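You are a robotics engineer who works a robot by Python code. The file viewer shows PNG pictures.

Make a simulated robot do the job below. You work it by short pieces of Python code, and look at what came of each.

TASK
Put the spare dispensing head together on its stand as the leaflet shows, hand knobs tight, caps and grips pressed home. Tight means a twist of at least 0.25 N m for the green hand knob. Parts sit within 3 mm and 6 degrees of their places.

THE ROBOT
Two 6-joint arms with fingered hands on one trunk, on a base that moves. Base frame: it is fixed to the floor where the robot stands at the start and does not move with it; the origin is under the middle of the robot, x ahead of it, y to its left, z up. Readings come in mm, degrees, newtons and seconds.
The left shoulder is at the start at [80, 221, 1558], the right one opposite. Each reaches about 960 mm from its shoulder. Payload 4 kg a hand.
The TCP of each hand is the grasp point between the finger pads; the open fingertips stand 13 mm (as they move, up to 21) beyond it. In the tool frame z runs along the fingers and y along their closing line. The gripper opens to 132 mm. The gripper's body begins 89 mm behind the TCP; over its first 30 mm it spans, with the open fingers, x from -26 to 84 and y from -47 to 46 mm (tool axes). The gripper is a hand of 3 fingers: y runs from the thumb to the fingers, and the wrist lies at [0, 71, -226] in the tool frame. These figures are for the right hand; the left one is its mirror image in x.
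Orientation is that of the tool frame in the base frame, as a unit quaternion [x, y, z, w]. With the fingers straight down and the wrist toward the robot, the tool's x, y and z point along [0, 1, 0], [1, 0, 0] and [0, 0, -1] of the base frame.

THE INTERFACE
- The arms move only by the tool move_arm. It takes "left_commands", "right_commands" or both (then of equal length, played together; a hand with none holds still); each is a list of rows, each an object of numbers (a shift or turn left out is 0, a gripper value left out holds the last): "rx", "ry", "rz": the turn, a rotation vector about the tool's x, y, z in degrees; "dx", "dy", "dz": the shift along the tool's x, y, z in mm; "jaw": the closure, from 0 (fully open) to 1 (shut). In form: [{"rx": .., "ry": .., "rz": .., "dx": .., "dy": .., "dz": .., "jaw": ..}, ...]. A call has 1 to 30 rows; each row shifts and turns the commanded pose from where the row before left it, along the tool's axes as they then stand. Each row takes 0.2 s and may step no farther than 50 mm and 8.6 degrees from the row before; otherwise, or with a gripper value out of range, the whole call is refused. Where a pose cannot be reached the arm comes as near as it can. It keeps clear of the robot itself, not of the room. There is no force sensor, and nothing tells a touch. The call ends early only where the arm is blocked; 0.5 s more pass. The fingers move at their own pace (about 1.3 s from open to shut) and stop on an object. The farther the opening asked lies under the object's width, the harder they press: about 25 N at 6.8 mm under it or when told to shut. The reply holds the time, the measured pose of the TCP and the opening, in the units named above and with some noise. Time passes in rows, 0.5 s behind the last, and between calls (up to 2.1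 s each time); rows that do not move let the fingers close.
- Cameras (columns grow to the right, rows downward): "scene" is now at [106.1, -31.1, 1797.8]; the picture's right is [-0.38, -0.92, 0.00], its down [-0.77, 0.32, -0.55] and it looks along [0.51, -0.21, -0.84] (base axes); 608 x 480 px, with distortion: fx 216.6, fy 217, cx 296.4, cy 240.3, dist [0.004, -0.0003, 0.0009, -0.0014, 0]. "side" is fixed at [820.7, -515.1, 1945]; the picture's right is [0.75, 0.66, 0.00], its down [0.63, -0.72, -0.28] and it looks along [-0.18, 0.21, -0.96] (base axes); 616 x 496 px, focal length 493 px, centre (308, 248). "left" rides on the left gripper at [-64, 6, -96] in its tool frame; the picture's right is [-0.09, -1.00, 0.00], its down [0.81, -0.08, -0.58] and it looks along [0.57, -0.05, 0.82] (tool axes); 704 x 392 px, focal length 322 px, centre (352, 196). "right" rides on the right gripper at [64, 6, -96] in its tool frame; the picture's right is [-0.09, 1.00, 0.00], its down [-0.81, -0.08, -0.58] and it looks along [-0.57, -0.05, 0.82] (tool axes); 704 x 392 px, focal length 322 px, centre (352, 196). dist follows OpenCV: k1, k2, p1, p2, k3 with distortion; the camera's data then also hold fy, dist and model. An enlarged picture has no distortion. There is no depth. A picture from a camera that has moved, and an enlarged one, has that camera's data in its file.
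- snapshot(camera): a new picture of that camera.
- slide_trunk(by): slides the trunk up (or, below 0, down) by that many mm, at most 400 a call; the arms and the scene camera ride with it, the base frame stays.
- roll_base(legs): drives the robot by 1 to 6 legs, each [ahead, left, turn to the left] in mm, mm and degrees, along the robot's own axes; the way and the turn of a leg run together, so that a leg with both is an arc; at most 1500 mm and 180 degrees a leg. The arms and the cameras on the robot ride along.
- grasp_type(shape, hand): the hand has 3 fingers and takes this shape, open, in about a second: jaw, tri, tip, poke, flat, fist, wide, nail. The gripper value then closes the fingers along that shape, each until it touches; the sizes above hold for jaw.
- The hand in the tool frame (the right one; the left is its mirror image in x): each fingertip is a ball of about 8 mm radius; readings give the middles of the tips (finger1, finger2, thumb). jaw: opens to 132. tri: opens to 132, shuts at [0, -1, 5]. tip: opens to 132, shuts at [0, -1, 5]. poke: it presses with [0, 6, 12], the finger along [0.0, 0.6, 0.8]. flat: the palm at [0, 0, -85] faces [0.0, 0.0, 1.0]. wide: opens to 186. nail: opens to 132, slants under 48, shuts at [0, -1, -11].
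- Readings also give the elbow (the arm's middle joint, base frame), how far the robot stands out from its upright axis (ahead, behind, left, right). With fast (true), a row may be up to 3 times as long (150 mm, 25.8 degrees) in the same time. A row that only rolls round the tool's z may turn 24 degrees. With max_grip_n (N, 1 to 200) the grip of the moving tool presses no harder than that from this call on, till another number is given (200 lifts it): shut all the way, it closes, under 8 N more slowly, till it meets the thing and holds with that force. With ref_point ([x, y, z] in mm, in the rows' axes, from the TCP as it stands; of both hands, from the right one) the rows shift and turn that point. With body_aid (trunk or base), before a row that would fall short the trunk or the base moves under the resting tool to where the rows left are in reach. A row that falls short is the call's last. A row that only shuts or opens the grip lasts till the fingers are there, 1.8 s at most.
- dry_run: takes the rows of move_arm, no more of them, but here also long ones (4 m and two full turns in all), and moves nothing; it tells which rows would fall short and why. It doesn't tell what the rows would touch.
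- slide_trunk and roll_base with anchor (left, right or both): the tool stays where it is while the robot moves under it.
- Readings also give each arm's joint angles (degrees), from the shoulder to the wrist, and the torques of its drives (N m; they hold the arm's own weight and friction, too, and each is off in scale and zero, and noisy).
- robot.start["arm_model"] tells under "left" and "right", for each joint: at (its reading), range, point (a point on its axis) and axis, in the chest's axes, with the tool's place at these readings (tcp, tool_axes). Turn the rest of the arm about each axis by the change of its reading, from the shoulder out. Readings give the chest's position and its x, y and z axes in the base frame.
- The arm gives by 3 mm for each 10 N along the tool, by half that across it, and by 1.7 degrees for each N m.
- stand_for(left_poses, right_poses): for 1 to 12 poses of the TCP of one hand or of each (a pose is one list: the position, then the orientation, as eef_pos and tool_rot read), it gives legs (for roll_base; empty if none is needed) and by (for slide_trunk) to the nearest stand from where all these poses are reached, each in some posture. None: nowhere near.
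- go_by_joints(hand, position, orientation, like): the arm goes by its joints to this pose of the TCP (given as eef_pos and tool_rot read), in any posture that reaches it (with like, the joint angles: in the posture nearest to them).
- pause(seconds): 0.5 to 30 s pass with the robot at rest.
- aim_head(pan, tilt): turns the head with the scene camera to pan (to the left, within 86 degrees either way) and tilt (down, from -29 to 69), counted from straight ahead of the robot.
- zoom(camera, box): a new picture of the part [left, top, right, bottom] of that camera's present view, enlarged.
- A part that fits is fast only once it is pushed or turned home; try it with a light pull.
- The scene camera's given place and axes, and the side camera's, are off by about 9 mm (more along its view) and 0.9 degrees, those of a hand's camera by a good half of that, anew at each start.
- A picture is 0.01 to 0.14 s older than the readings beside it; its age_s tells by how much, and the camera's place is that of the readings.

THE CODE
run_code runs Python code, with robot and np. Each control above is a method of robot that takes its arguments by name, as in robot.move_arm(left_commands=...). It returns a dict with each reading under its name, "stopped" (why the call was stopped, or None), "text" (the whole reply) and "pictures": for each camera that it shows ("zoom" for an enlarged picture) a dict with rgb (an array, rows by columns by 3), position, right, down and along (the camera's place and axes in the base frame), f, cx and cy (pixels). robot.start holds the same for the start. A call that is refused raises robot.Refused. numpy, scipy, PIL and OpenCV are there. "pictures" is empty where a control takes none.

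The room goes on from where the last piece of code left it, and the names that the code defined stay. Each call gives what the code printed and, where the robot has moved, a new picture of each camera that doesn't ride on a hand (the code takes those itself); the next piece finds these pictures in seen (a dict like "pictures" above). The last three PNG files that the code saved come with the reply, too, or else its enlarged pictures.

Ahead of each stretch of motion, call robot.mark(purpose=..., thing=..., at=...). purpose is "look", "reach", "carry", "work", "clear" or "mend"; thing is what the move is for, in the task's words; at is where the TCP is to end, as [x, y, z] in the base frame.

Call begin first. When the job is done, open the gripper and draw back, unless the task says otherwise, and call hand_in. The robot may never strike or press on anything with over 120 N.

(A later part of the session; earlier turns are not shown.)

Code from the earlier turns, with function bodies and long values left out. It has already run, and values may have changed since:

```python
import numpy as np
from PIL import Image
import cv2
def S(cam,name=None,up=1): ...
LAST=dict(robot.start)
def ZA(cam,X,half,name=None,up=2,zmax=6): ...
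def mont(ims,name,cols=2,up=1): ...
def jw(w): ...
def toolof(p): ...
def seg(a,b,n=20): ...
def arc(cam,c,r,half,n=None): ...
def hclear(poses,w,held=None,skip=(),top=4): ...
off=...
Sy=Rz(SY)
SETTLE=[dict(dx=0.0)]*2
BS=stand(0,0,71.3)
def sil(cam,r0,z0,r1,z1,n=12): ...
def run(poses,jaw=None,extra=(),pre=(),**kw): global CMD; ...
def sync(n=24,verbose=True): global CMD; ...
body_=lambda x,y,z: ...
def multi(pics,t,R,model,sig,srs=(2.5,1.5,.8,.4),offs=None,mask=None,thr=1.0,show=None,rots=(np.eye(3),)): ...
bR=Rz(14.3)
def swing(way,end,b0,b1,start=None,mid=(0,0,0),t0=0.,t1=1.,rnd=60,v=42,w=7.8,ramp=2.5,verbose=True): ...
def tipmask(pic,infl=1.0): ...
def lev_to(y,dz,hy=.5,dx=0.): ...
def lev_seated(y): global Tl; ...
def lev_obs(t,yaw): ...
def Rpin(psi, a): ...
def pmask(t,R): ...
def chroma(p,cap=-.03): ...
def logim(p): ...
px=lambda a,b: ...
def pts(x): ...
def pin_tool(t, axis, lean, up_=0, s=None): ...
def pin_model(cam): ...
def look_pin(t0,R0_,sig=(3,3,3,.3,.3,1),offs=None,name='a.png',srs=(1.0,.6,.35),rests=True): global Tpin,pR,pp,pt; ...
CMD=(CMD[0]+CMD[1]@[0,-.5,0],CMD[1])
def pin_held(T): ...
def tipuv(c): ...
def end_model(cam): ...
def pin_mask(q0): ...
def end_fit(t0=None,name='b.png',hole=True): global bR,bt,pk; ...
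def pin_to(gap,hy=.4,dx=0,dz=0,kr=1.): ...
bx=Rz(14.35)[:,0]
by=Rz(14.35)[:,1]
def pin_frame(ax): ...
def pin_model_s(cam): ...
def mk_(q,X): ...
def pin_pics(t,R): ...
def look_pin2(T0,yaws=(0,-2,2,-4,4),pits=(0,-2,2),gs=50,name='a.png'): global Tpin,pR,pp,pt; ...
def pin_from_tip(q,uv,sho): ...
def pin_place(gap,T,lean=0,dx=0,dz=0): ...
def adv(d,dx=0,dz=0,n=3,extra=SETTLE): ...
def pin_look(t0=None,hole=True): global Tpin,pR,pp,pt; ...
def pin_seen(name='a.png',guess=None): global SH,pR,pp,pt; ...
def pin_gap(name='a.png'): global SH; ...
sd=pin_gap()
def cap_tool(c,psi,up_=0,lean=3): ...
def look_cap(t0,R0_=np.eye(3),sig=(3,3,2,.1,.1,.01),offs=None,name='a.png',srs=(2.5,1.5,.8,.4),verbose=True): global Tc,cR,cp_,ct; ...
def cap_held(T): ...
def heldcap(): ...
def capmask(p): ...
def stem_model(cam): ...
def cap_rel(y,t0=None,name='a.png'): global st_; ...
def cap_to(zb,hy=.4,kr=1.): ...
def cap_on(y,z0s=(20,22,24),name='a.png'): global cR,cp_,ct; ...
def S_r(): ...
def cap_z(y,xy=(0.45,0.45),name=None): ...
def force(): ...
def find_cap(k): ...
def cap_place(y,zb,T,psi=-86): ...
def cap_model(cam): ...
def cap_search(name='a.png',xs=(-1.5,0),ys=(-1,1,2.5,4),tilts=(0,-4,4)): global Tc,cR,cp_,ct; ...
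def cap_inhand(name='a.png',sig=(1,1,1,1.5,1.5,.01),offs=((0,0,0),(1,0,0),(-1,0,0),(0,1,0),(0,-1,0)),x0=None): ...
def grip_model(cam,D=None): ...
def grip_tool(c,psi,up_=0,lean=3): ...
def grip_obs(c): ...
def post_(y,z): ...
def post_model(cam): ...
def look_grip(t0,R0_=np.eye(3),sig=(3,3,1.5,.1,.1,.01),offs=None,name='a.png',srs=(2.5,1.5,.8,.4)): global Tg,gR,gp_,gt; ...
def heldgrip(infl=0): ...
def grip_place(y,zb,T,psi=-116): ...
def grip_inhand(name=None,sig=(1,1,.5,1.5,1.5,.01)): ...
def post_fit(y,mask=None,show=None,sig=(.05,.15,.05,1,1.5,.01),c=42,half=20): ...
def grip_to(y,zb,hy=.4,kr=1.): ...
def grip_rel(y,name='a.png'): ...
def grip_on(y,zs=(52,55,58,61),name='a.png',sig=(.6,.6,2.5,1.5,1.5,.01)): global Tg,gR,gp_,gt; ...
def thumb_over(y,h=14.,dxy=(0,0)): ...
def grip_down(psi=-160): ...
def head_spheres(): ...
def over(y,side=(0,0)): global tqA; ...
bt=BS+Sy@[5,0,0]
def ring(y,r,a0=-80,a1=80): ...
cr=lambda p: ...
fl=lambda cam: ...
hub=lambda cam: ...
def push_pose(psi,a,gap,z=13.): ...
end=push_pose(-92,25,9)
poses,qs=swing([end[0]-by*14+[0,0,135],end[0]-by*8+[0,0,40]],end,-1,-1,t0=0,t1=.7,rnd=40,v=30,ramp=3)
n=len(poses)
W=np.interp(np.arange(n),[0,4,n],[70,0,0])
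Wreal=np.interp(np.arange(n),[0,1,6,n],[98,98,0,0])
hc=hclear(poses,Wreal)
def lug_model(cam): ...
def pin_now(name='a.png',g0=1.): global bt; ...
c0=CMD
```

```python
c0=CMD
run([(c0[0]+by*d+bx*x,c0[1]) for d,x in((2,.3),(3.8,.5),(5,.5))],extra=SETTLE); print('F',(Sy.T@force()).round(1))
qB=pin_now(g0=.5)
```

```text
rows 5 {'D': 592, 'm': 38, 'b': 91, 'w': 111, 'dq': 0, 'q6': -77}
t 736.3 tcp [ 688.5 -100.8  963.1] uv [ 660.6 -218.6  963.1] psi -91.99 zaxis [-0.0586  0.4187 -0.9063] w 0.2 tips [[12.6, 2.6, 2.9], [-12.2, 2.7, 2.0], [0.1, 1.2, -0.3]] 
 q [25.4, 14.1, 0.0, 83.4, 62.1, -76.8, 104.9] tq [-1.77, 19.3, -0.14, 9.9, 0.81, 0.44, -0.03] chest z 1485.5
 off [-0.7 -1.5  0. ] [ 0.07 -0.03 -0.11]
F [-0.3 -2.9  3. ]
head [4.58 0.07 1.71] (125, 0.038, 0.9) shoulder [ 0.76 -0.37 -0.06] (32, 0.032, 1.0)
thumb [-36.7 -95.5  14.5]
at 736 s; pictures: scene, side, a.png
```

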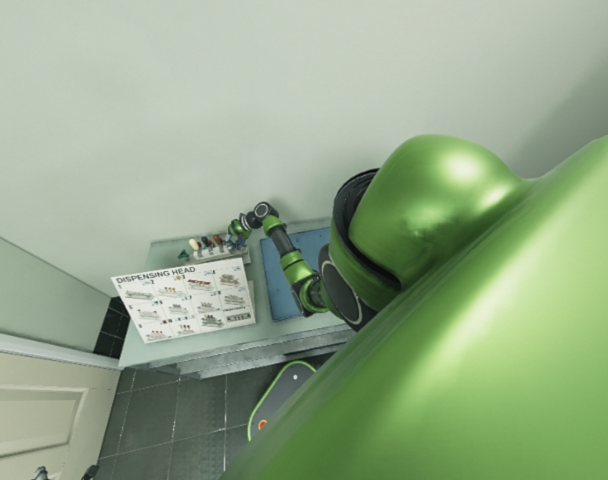

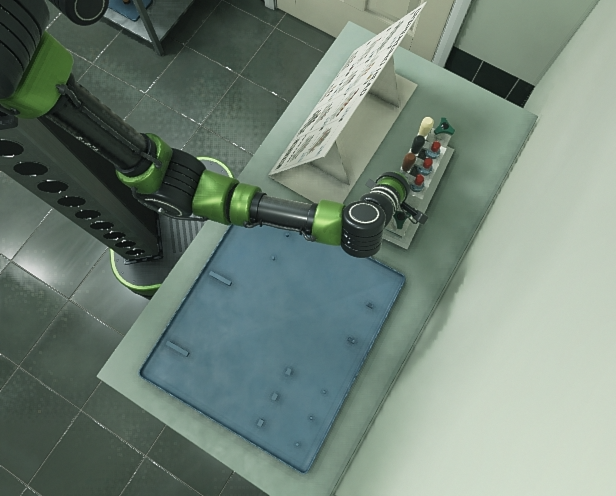

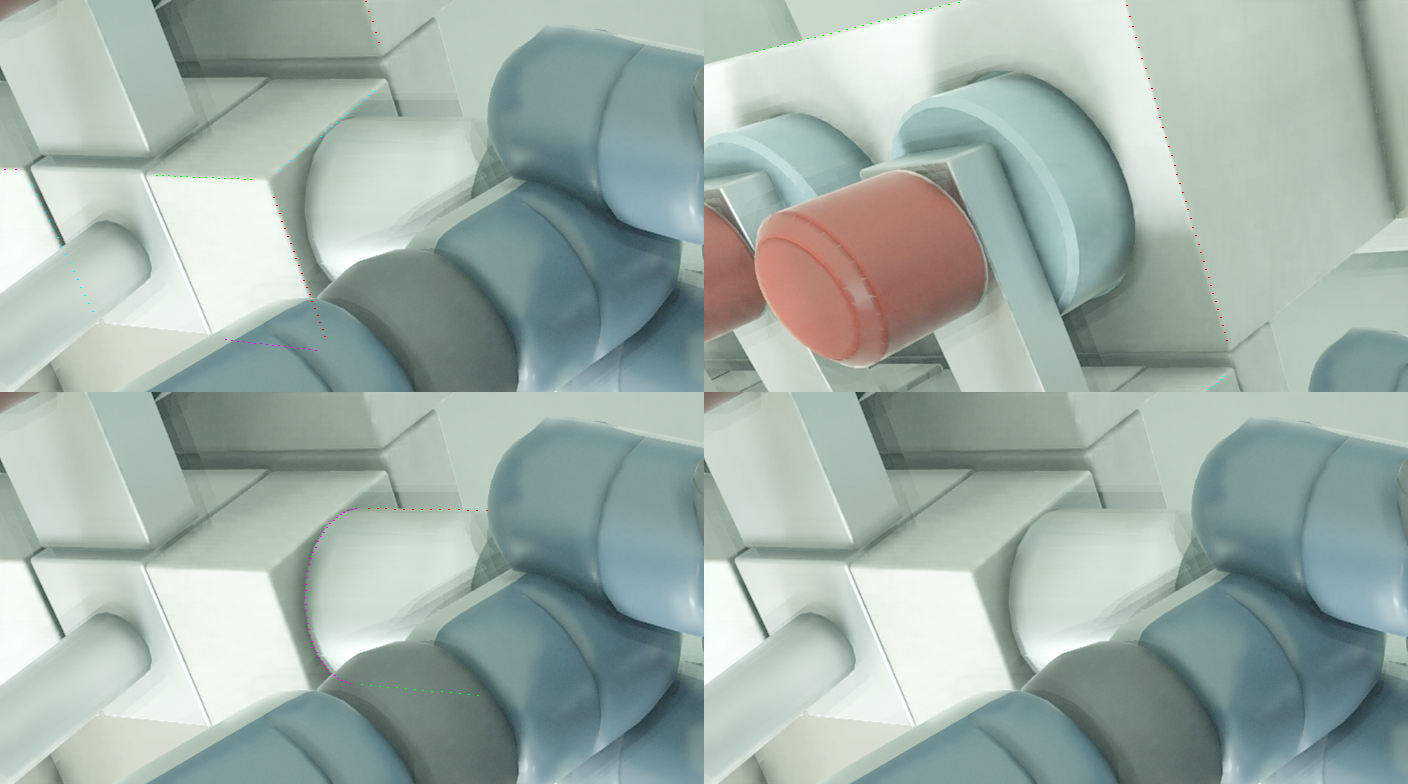

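```python
c0=CMD
run([(c0[0]+by*d,c0[1]) for d in(2.2,4)],extra=SETTLE); print('F',(Sy.T@force()).round(1))
qB=pin_now(g0=.3)
```

```text
rows 4 {'D': 591, 'm': 39, 'b': 91, 'w': 111, 'dq': 0, 'q6': -76}
t 737.4 tcp [689.1 -99.9 963.3] uv [ 661.4 -217.8  963.3] psi -91.99 zaxis [-0.0586  0.4187 -0.9063] w 0.2 tips [[12.6, 2.6, 2.9], [-12.2, 2.7, 2.0], [0.6, 4.2, -0.6]] 
 q [25.0, 14.3, 0.0, 83.3, 61.9, -76.5, 105.1] tq [-4.58, 20.02, -0.07, 10.57, 1.39, 0.58, -0.01] chest z 1486.2
 off [ 0.9 -4.5  0.2] [ 0.07 -0.03 -0.11]
F [-1.5 -6.7  5.4]
head [4.01 0.4  0.27] (124, 0.043, 0.91) shoulder [ 0.8  -0.4  -0.06] (31, 0.029, 1.0)
thumb [-36.2 -96.2  13.9]
at 737 s; pictures: scene, side, a.png
```

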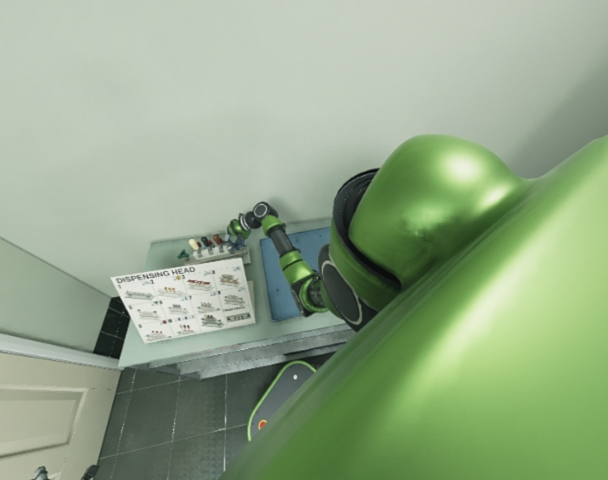

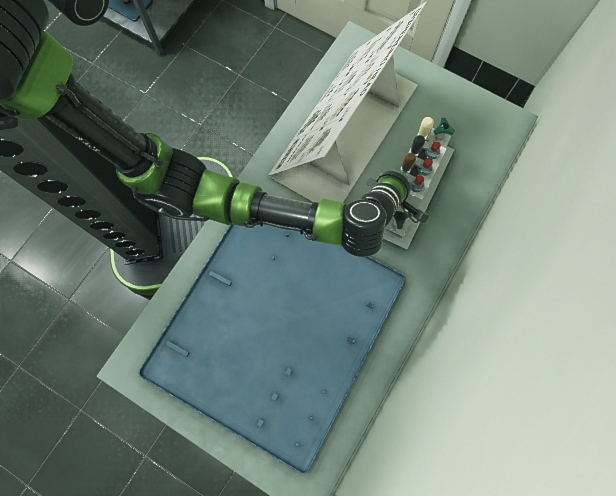

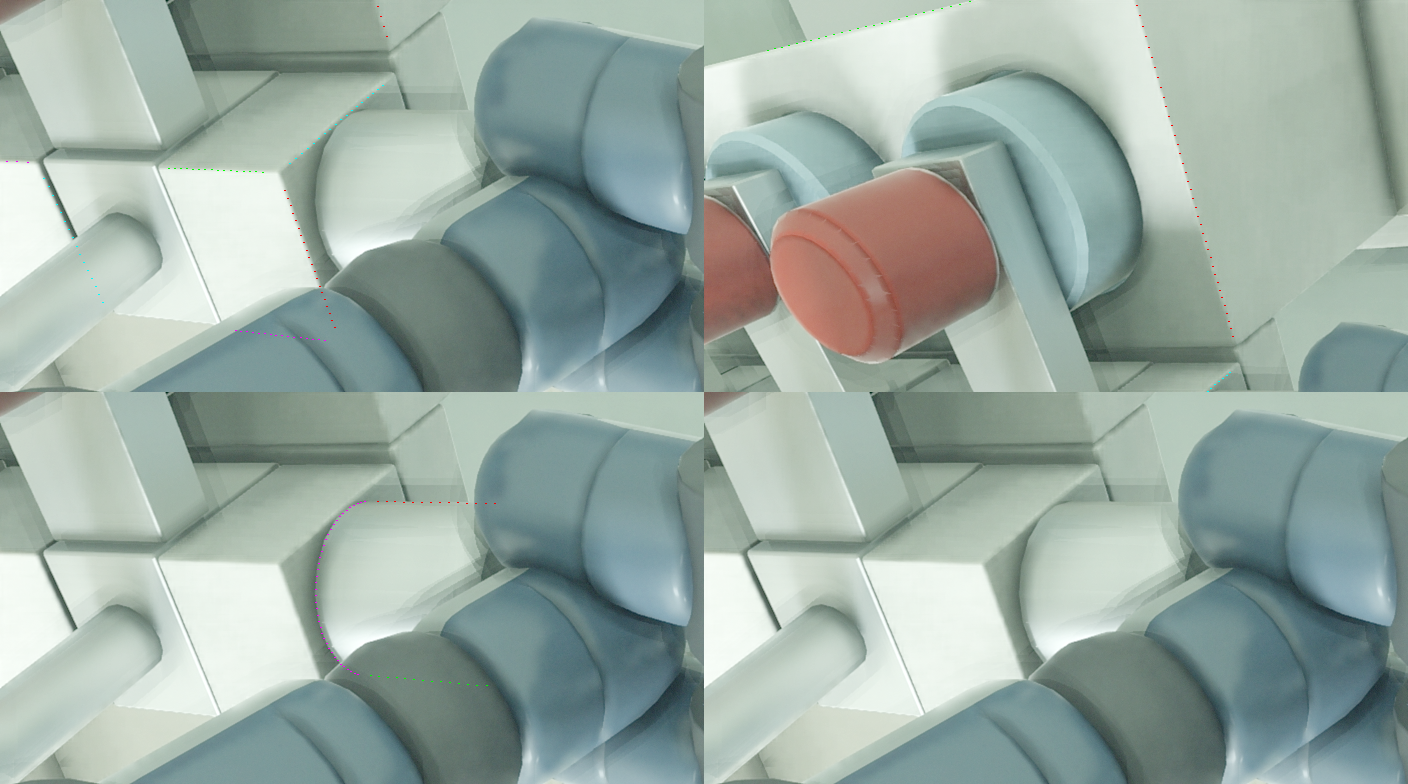

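```python
sync(40)
end=(body_(-25,-270,150),Rpin(-95,-15))
poses,qs=swing([CMD[0]-by*30+[0,0,4],CMD[0]-by*70+[0,0,70]],end,-1,-1,t0=.2,t1=1,rnd=30,v=30,ramp=3.5)
n=len(poses); W=np.interp(np.arange(n),[0,4,n-2],[0,0,132])
hc=hclear(poses[2:],W[2:]); print(hc); print(np.array([Sy.T@(p[0]-BS) for p in poses]).round())
assert hc[0][1]>4
robot.mark(purpose='clear',thing='finished dispensing head',at=[float(v) for v in end[0]])
run(poses,jaw=[jw(w) for w in W],extra=SETTLE,max_grip_n=200)
Image.fromarray(cv2.resize(np.asarray(ZA('side',body_(0,0,0),125)['rgb']),None,fx=2,fy=2,interpolation=cv2.INTER_CUBIC)).save('a.png')
Image.fromarray(cv2.resize(np.asarray(ZA('scene',body_(0,0,-10),140)['rgb']),None,fx=2,fy=2,interpolation=cv2.INTER_CUBIC)).save('b.png')
Image.fromarray(cv2.resize(np.asarray(ZA('right',body_(0,-20,-10),100)['rgb']),None,fx=2,fy=2,interpolation=cv2.INTER_CUBIC)).save('c.png')
```

```text
sync n 40 rms 0.97 drift [ 0.04  0.15 -0.14] [ 0.04 -0.04 -0.02] meas-cmd [ 0.84 -4.66  0.37  0.03  0.02 -0.1 ]
rows 12 margin 10 board,wall [88. 91.] max dq [2. 2. 5. 1. 5. 3.] J6 near 0 [-75.8 -75.8] qmax 103.0
[('pin', 18.1), ('knobR', 19.4), ('gR', 31.4), ('body', 36.1)]
[[ -33.  -93.   16.]
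 [ -33. -105.   18.]
 [ -33. -122.   26.]
 [ -33. -137.   49.]
 [ -33. -151.   71.]
 [ -32. -170.   91.]
 [ -30. -193.  105.]
 [ -29. -216.  119.]
 [ -27. -240.  133.]
 [ -26. -257.  142.]
 [ -25. -267.  148.]
 [ -25. -270.  150.]]
rows 14 {'D': 589, 'm': 10, 'b': 88, 'w': 91, 'dq': 5, 'q6': -105}
t 740.9 tcp [ 741.6 -268.  1096.7] uv [ 683.9 -392.5 1096.7] psi -94.88 zaxis [-0.0214  0.2591 -0.9656] w 130.8 tips [[12.8, 74.5, 5.2], [-12.0, 74.3, 5.2], [0.0, -75.3, 3.8]] 
 q [42.8, 19.5, 0.0, 103.1, 58.0, -105.0, 119.3] tq [0.17, 18.85, 0.01, 9.05, 0.33, 0.43, -0.01] chest z 1485.3
 off [ 1.2  0.6 -0.4] [ 0.08 -0.09  0.1 ]
at 741 s; pictures: scene, side, a.png, b.png, c.png
```

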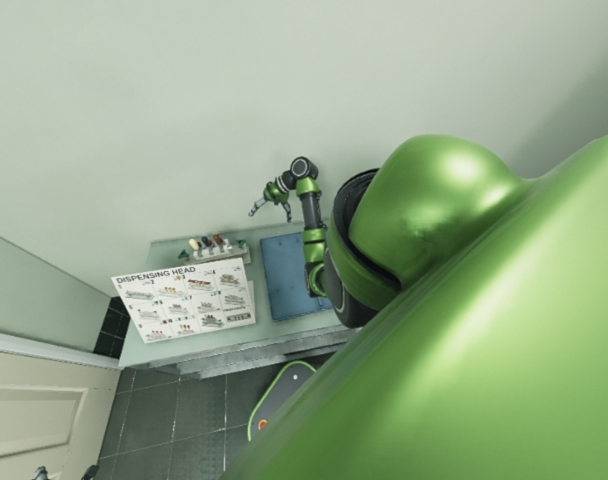

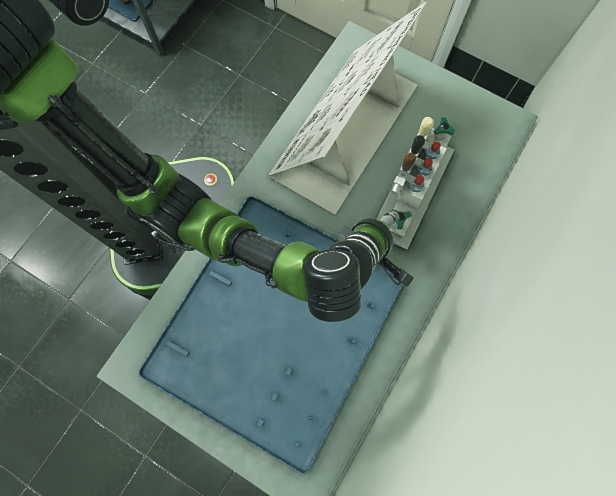

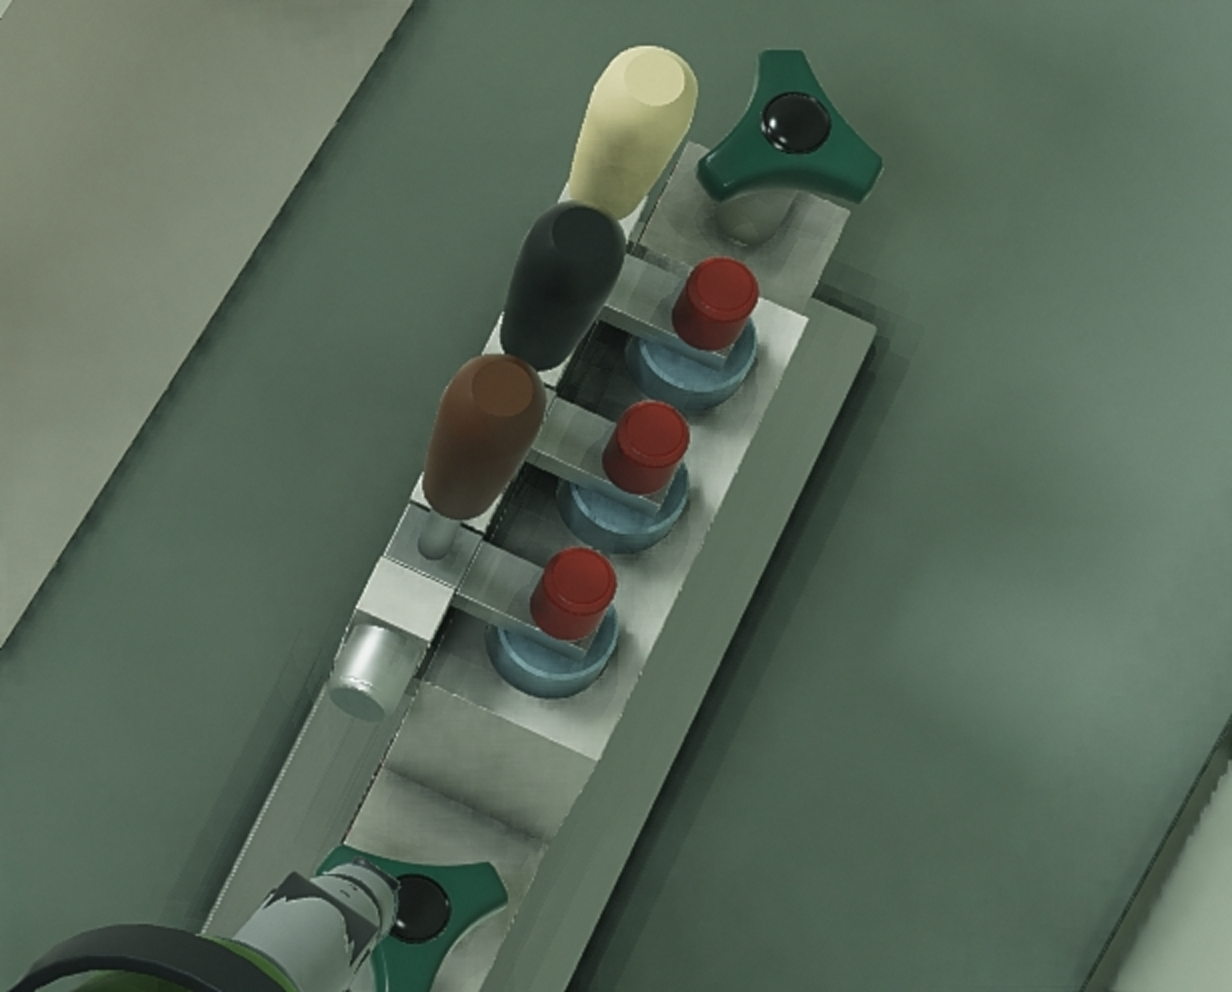

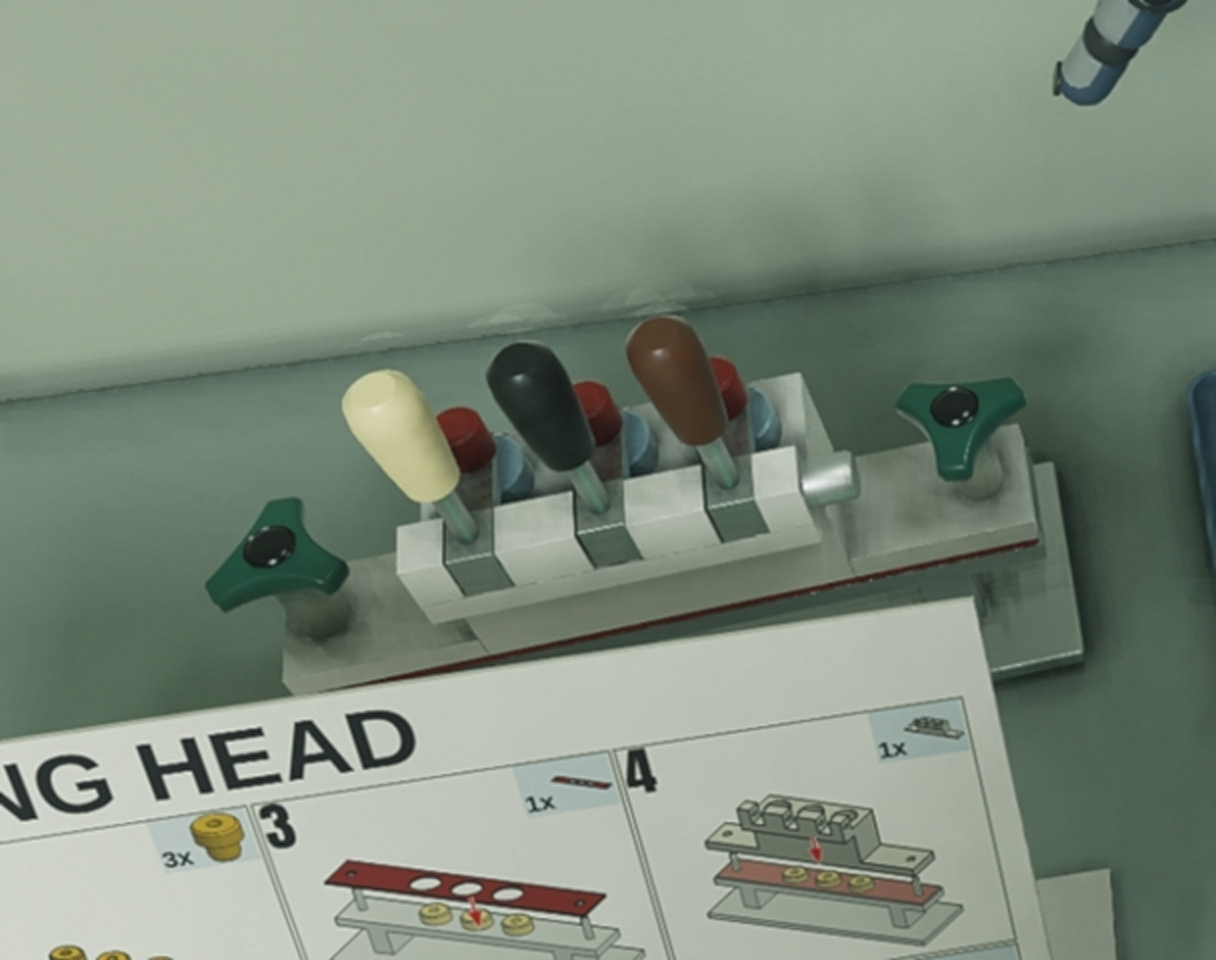

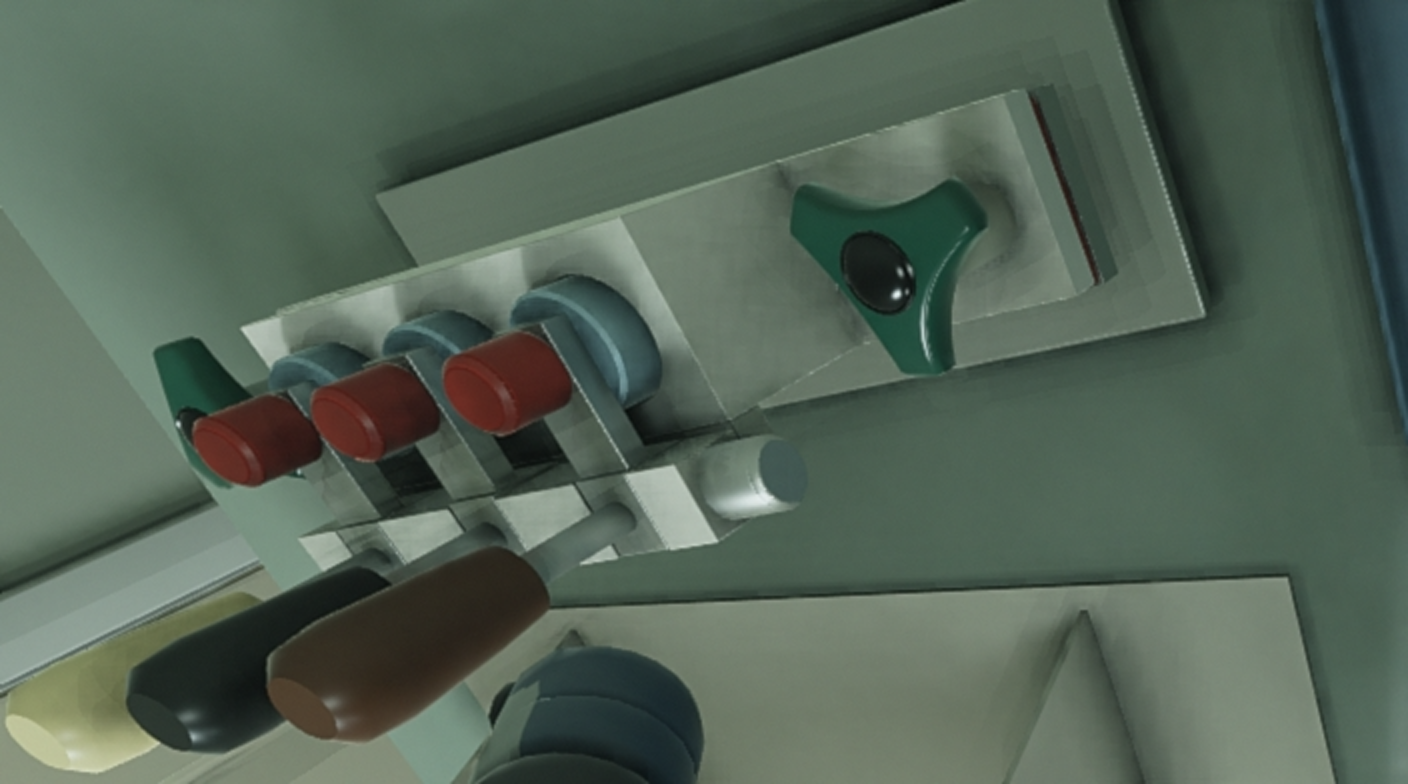

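```python
sh=[]; 
for y in(44,0,-44):
    t0=body_(-36,y,56.3); q=[ZA('scene',t0+[0,0,25],40)]
    if y==44: off=np.zeros(3)
    best=multi(q,t0+off,bR,grip_model,(6,6,.05,.05,.05,.01),srs=(4,2.5,1.5,1),offs=[(a,b,0) for a in(-8,-4,0,4,8) for b in(-8,-4,0,4,8)] if y==44 else [(0,0,0),(2,0,0),(-2,0,0)],thr=.7,show=sh)
    off=best[0]-t0; print('scene view, grip',y,(Sy.T@off).round(2),best[2])
qq=pin_now(name='b.png',g0=.3)
now=ZA('side',body_(-36,68,11),25)
mont([cv2.resize(np.asarray(s)[44:436],(608,392)) for s in sh],'a.png',3,1) if False else None
Image.fromarray(np.hstack([np.asarray(sd['rgb']),np.asarray(now['rgb'])])).save('c.png')
```

```text
scene view, grip 44 [-0.43 -7.07  0.05] (176, 0.144, 0.67)
scene view, grip 0 [ 0.85 -7.33  0.01] (164, 0.201, 0.49)
scene view, grip -44 [ 0.39 -7.13 -0.01] (158, 0.206, 0.49)
head [ 3.46  0.89 -0.42] (209, 0.042, 0.87) shoulder [ 0.79 -0.75 -0.07] (59, 0.031, 0.93)
thumb [ -14.4 -198.   164.5]
at 741 s; pictures: b.png, c.png
```

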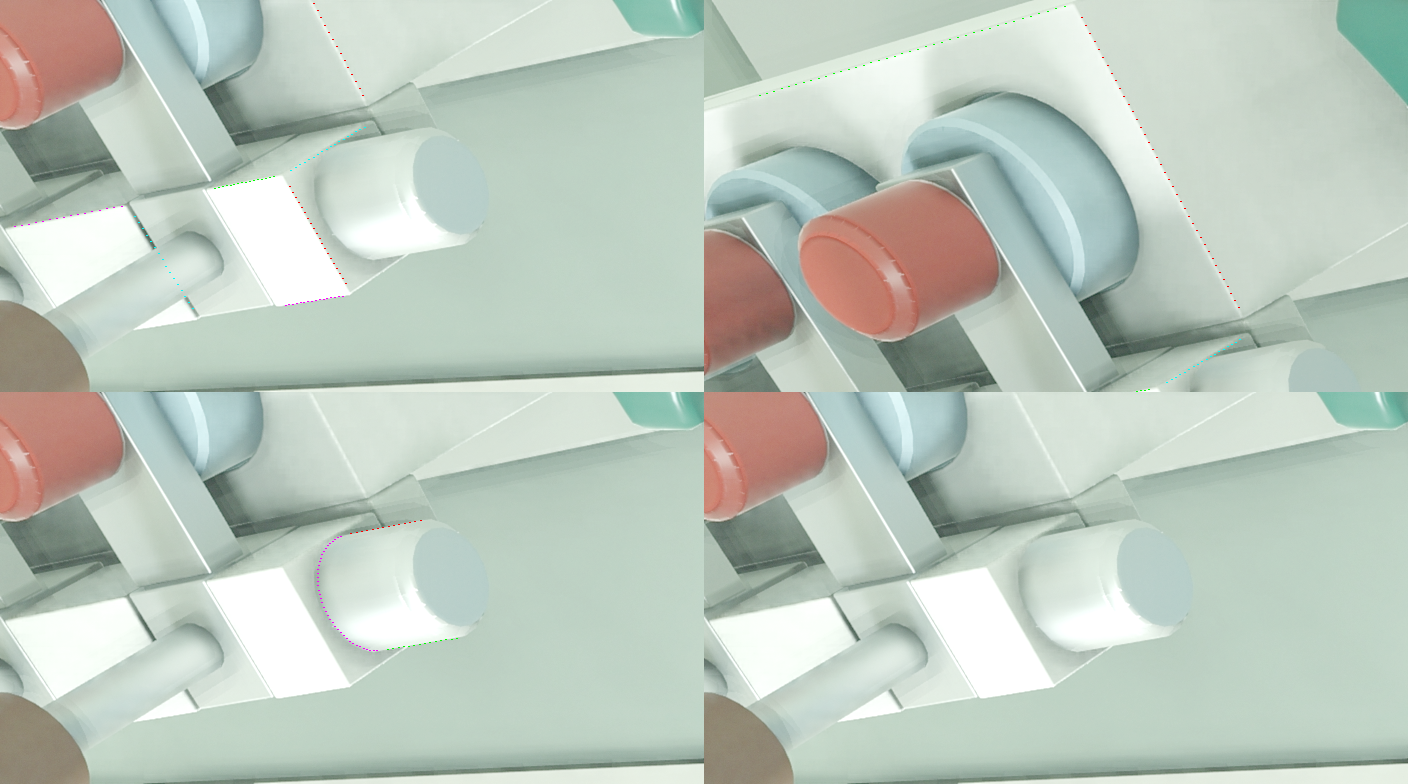

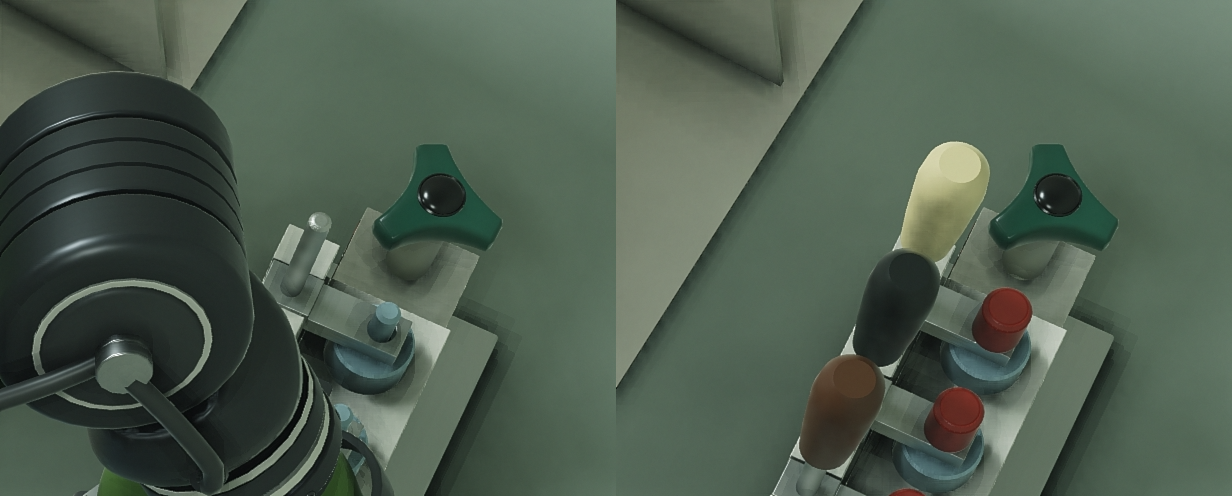

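Request:
hand_in()

```text
Handed in.
```

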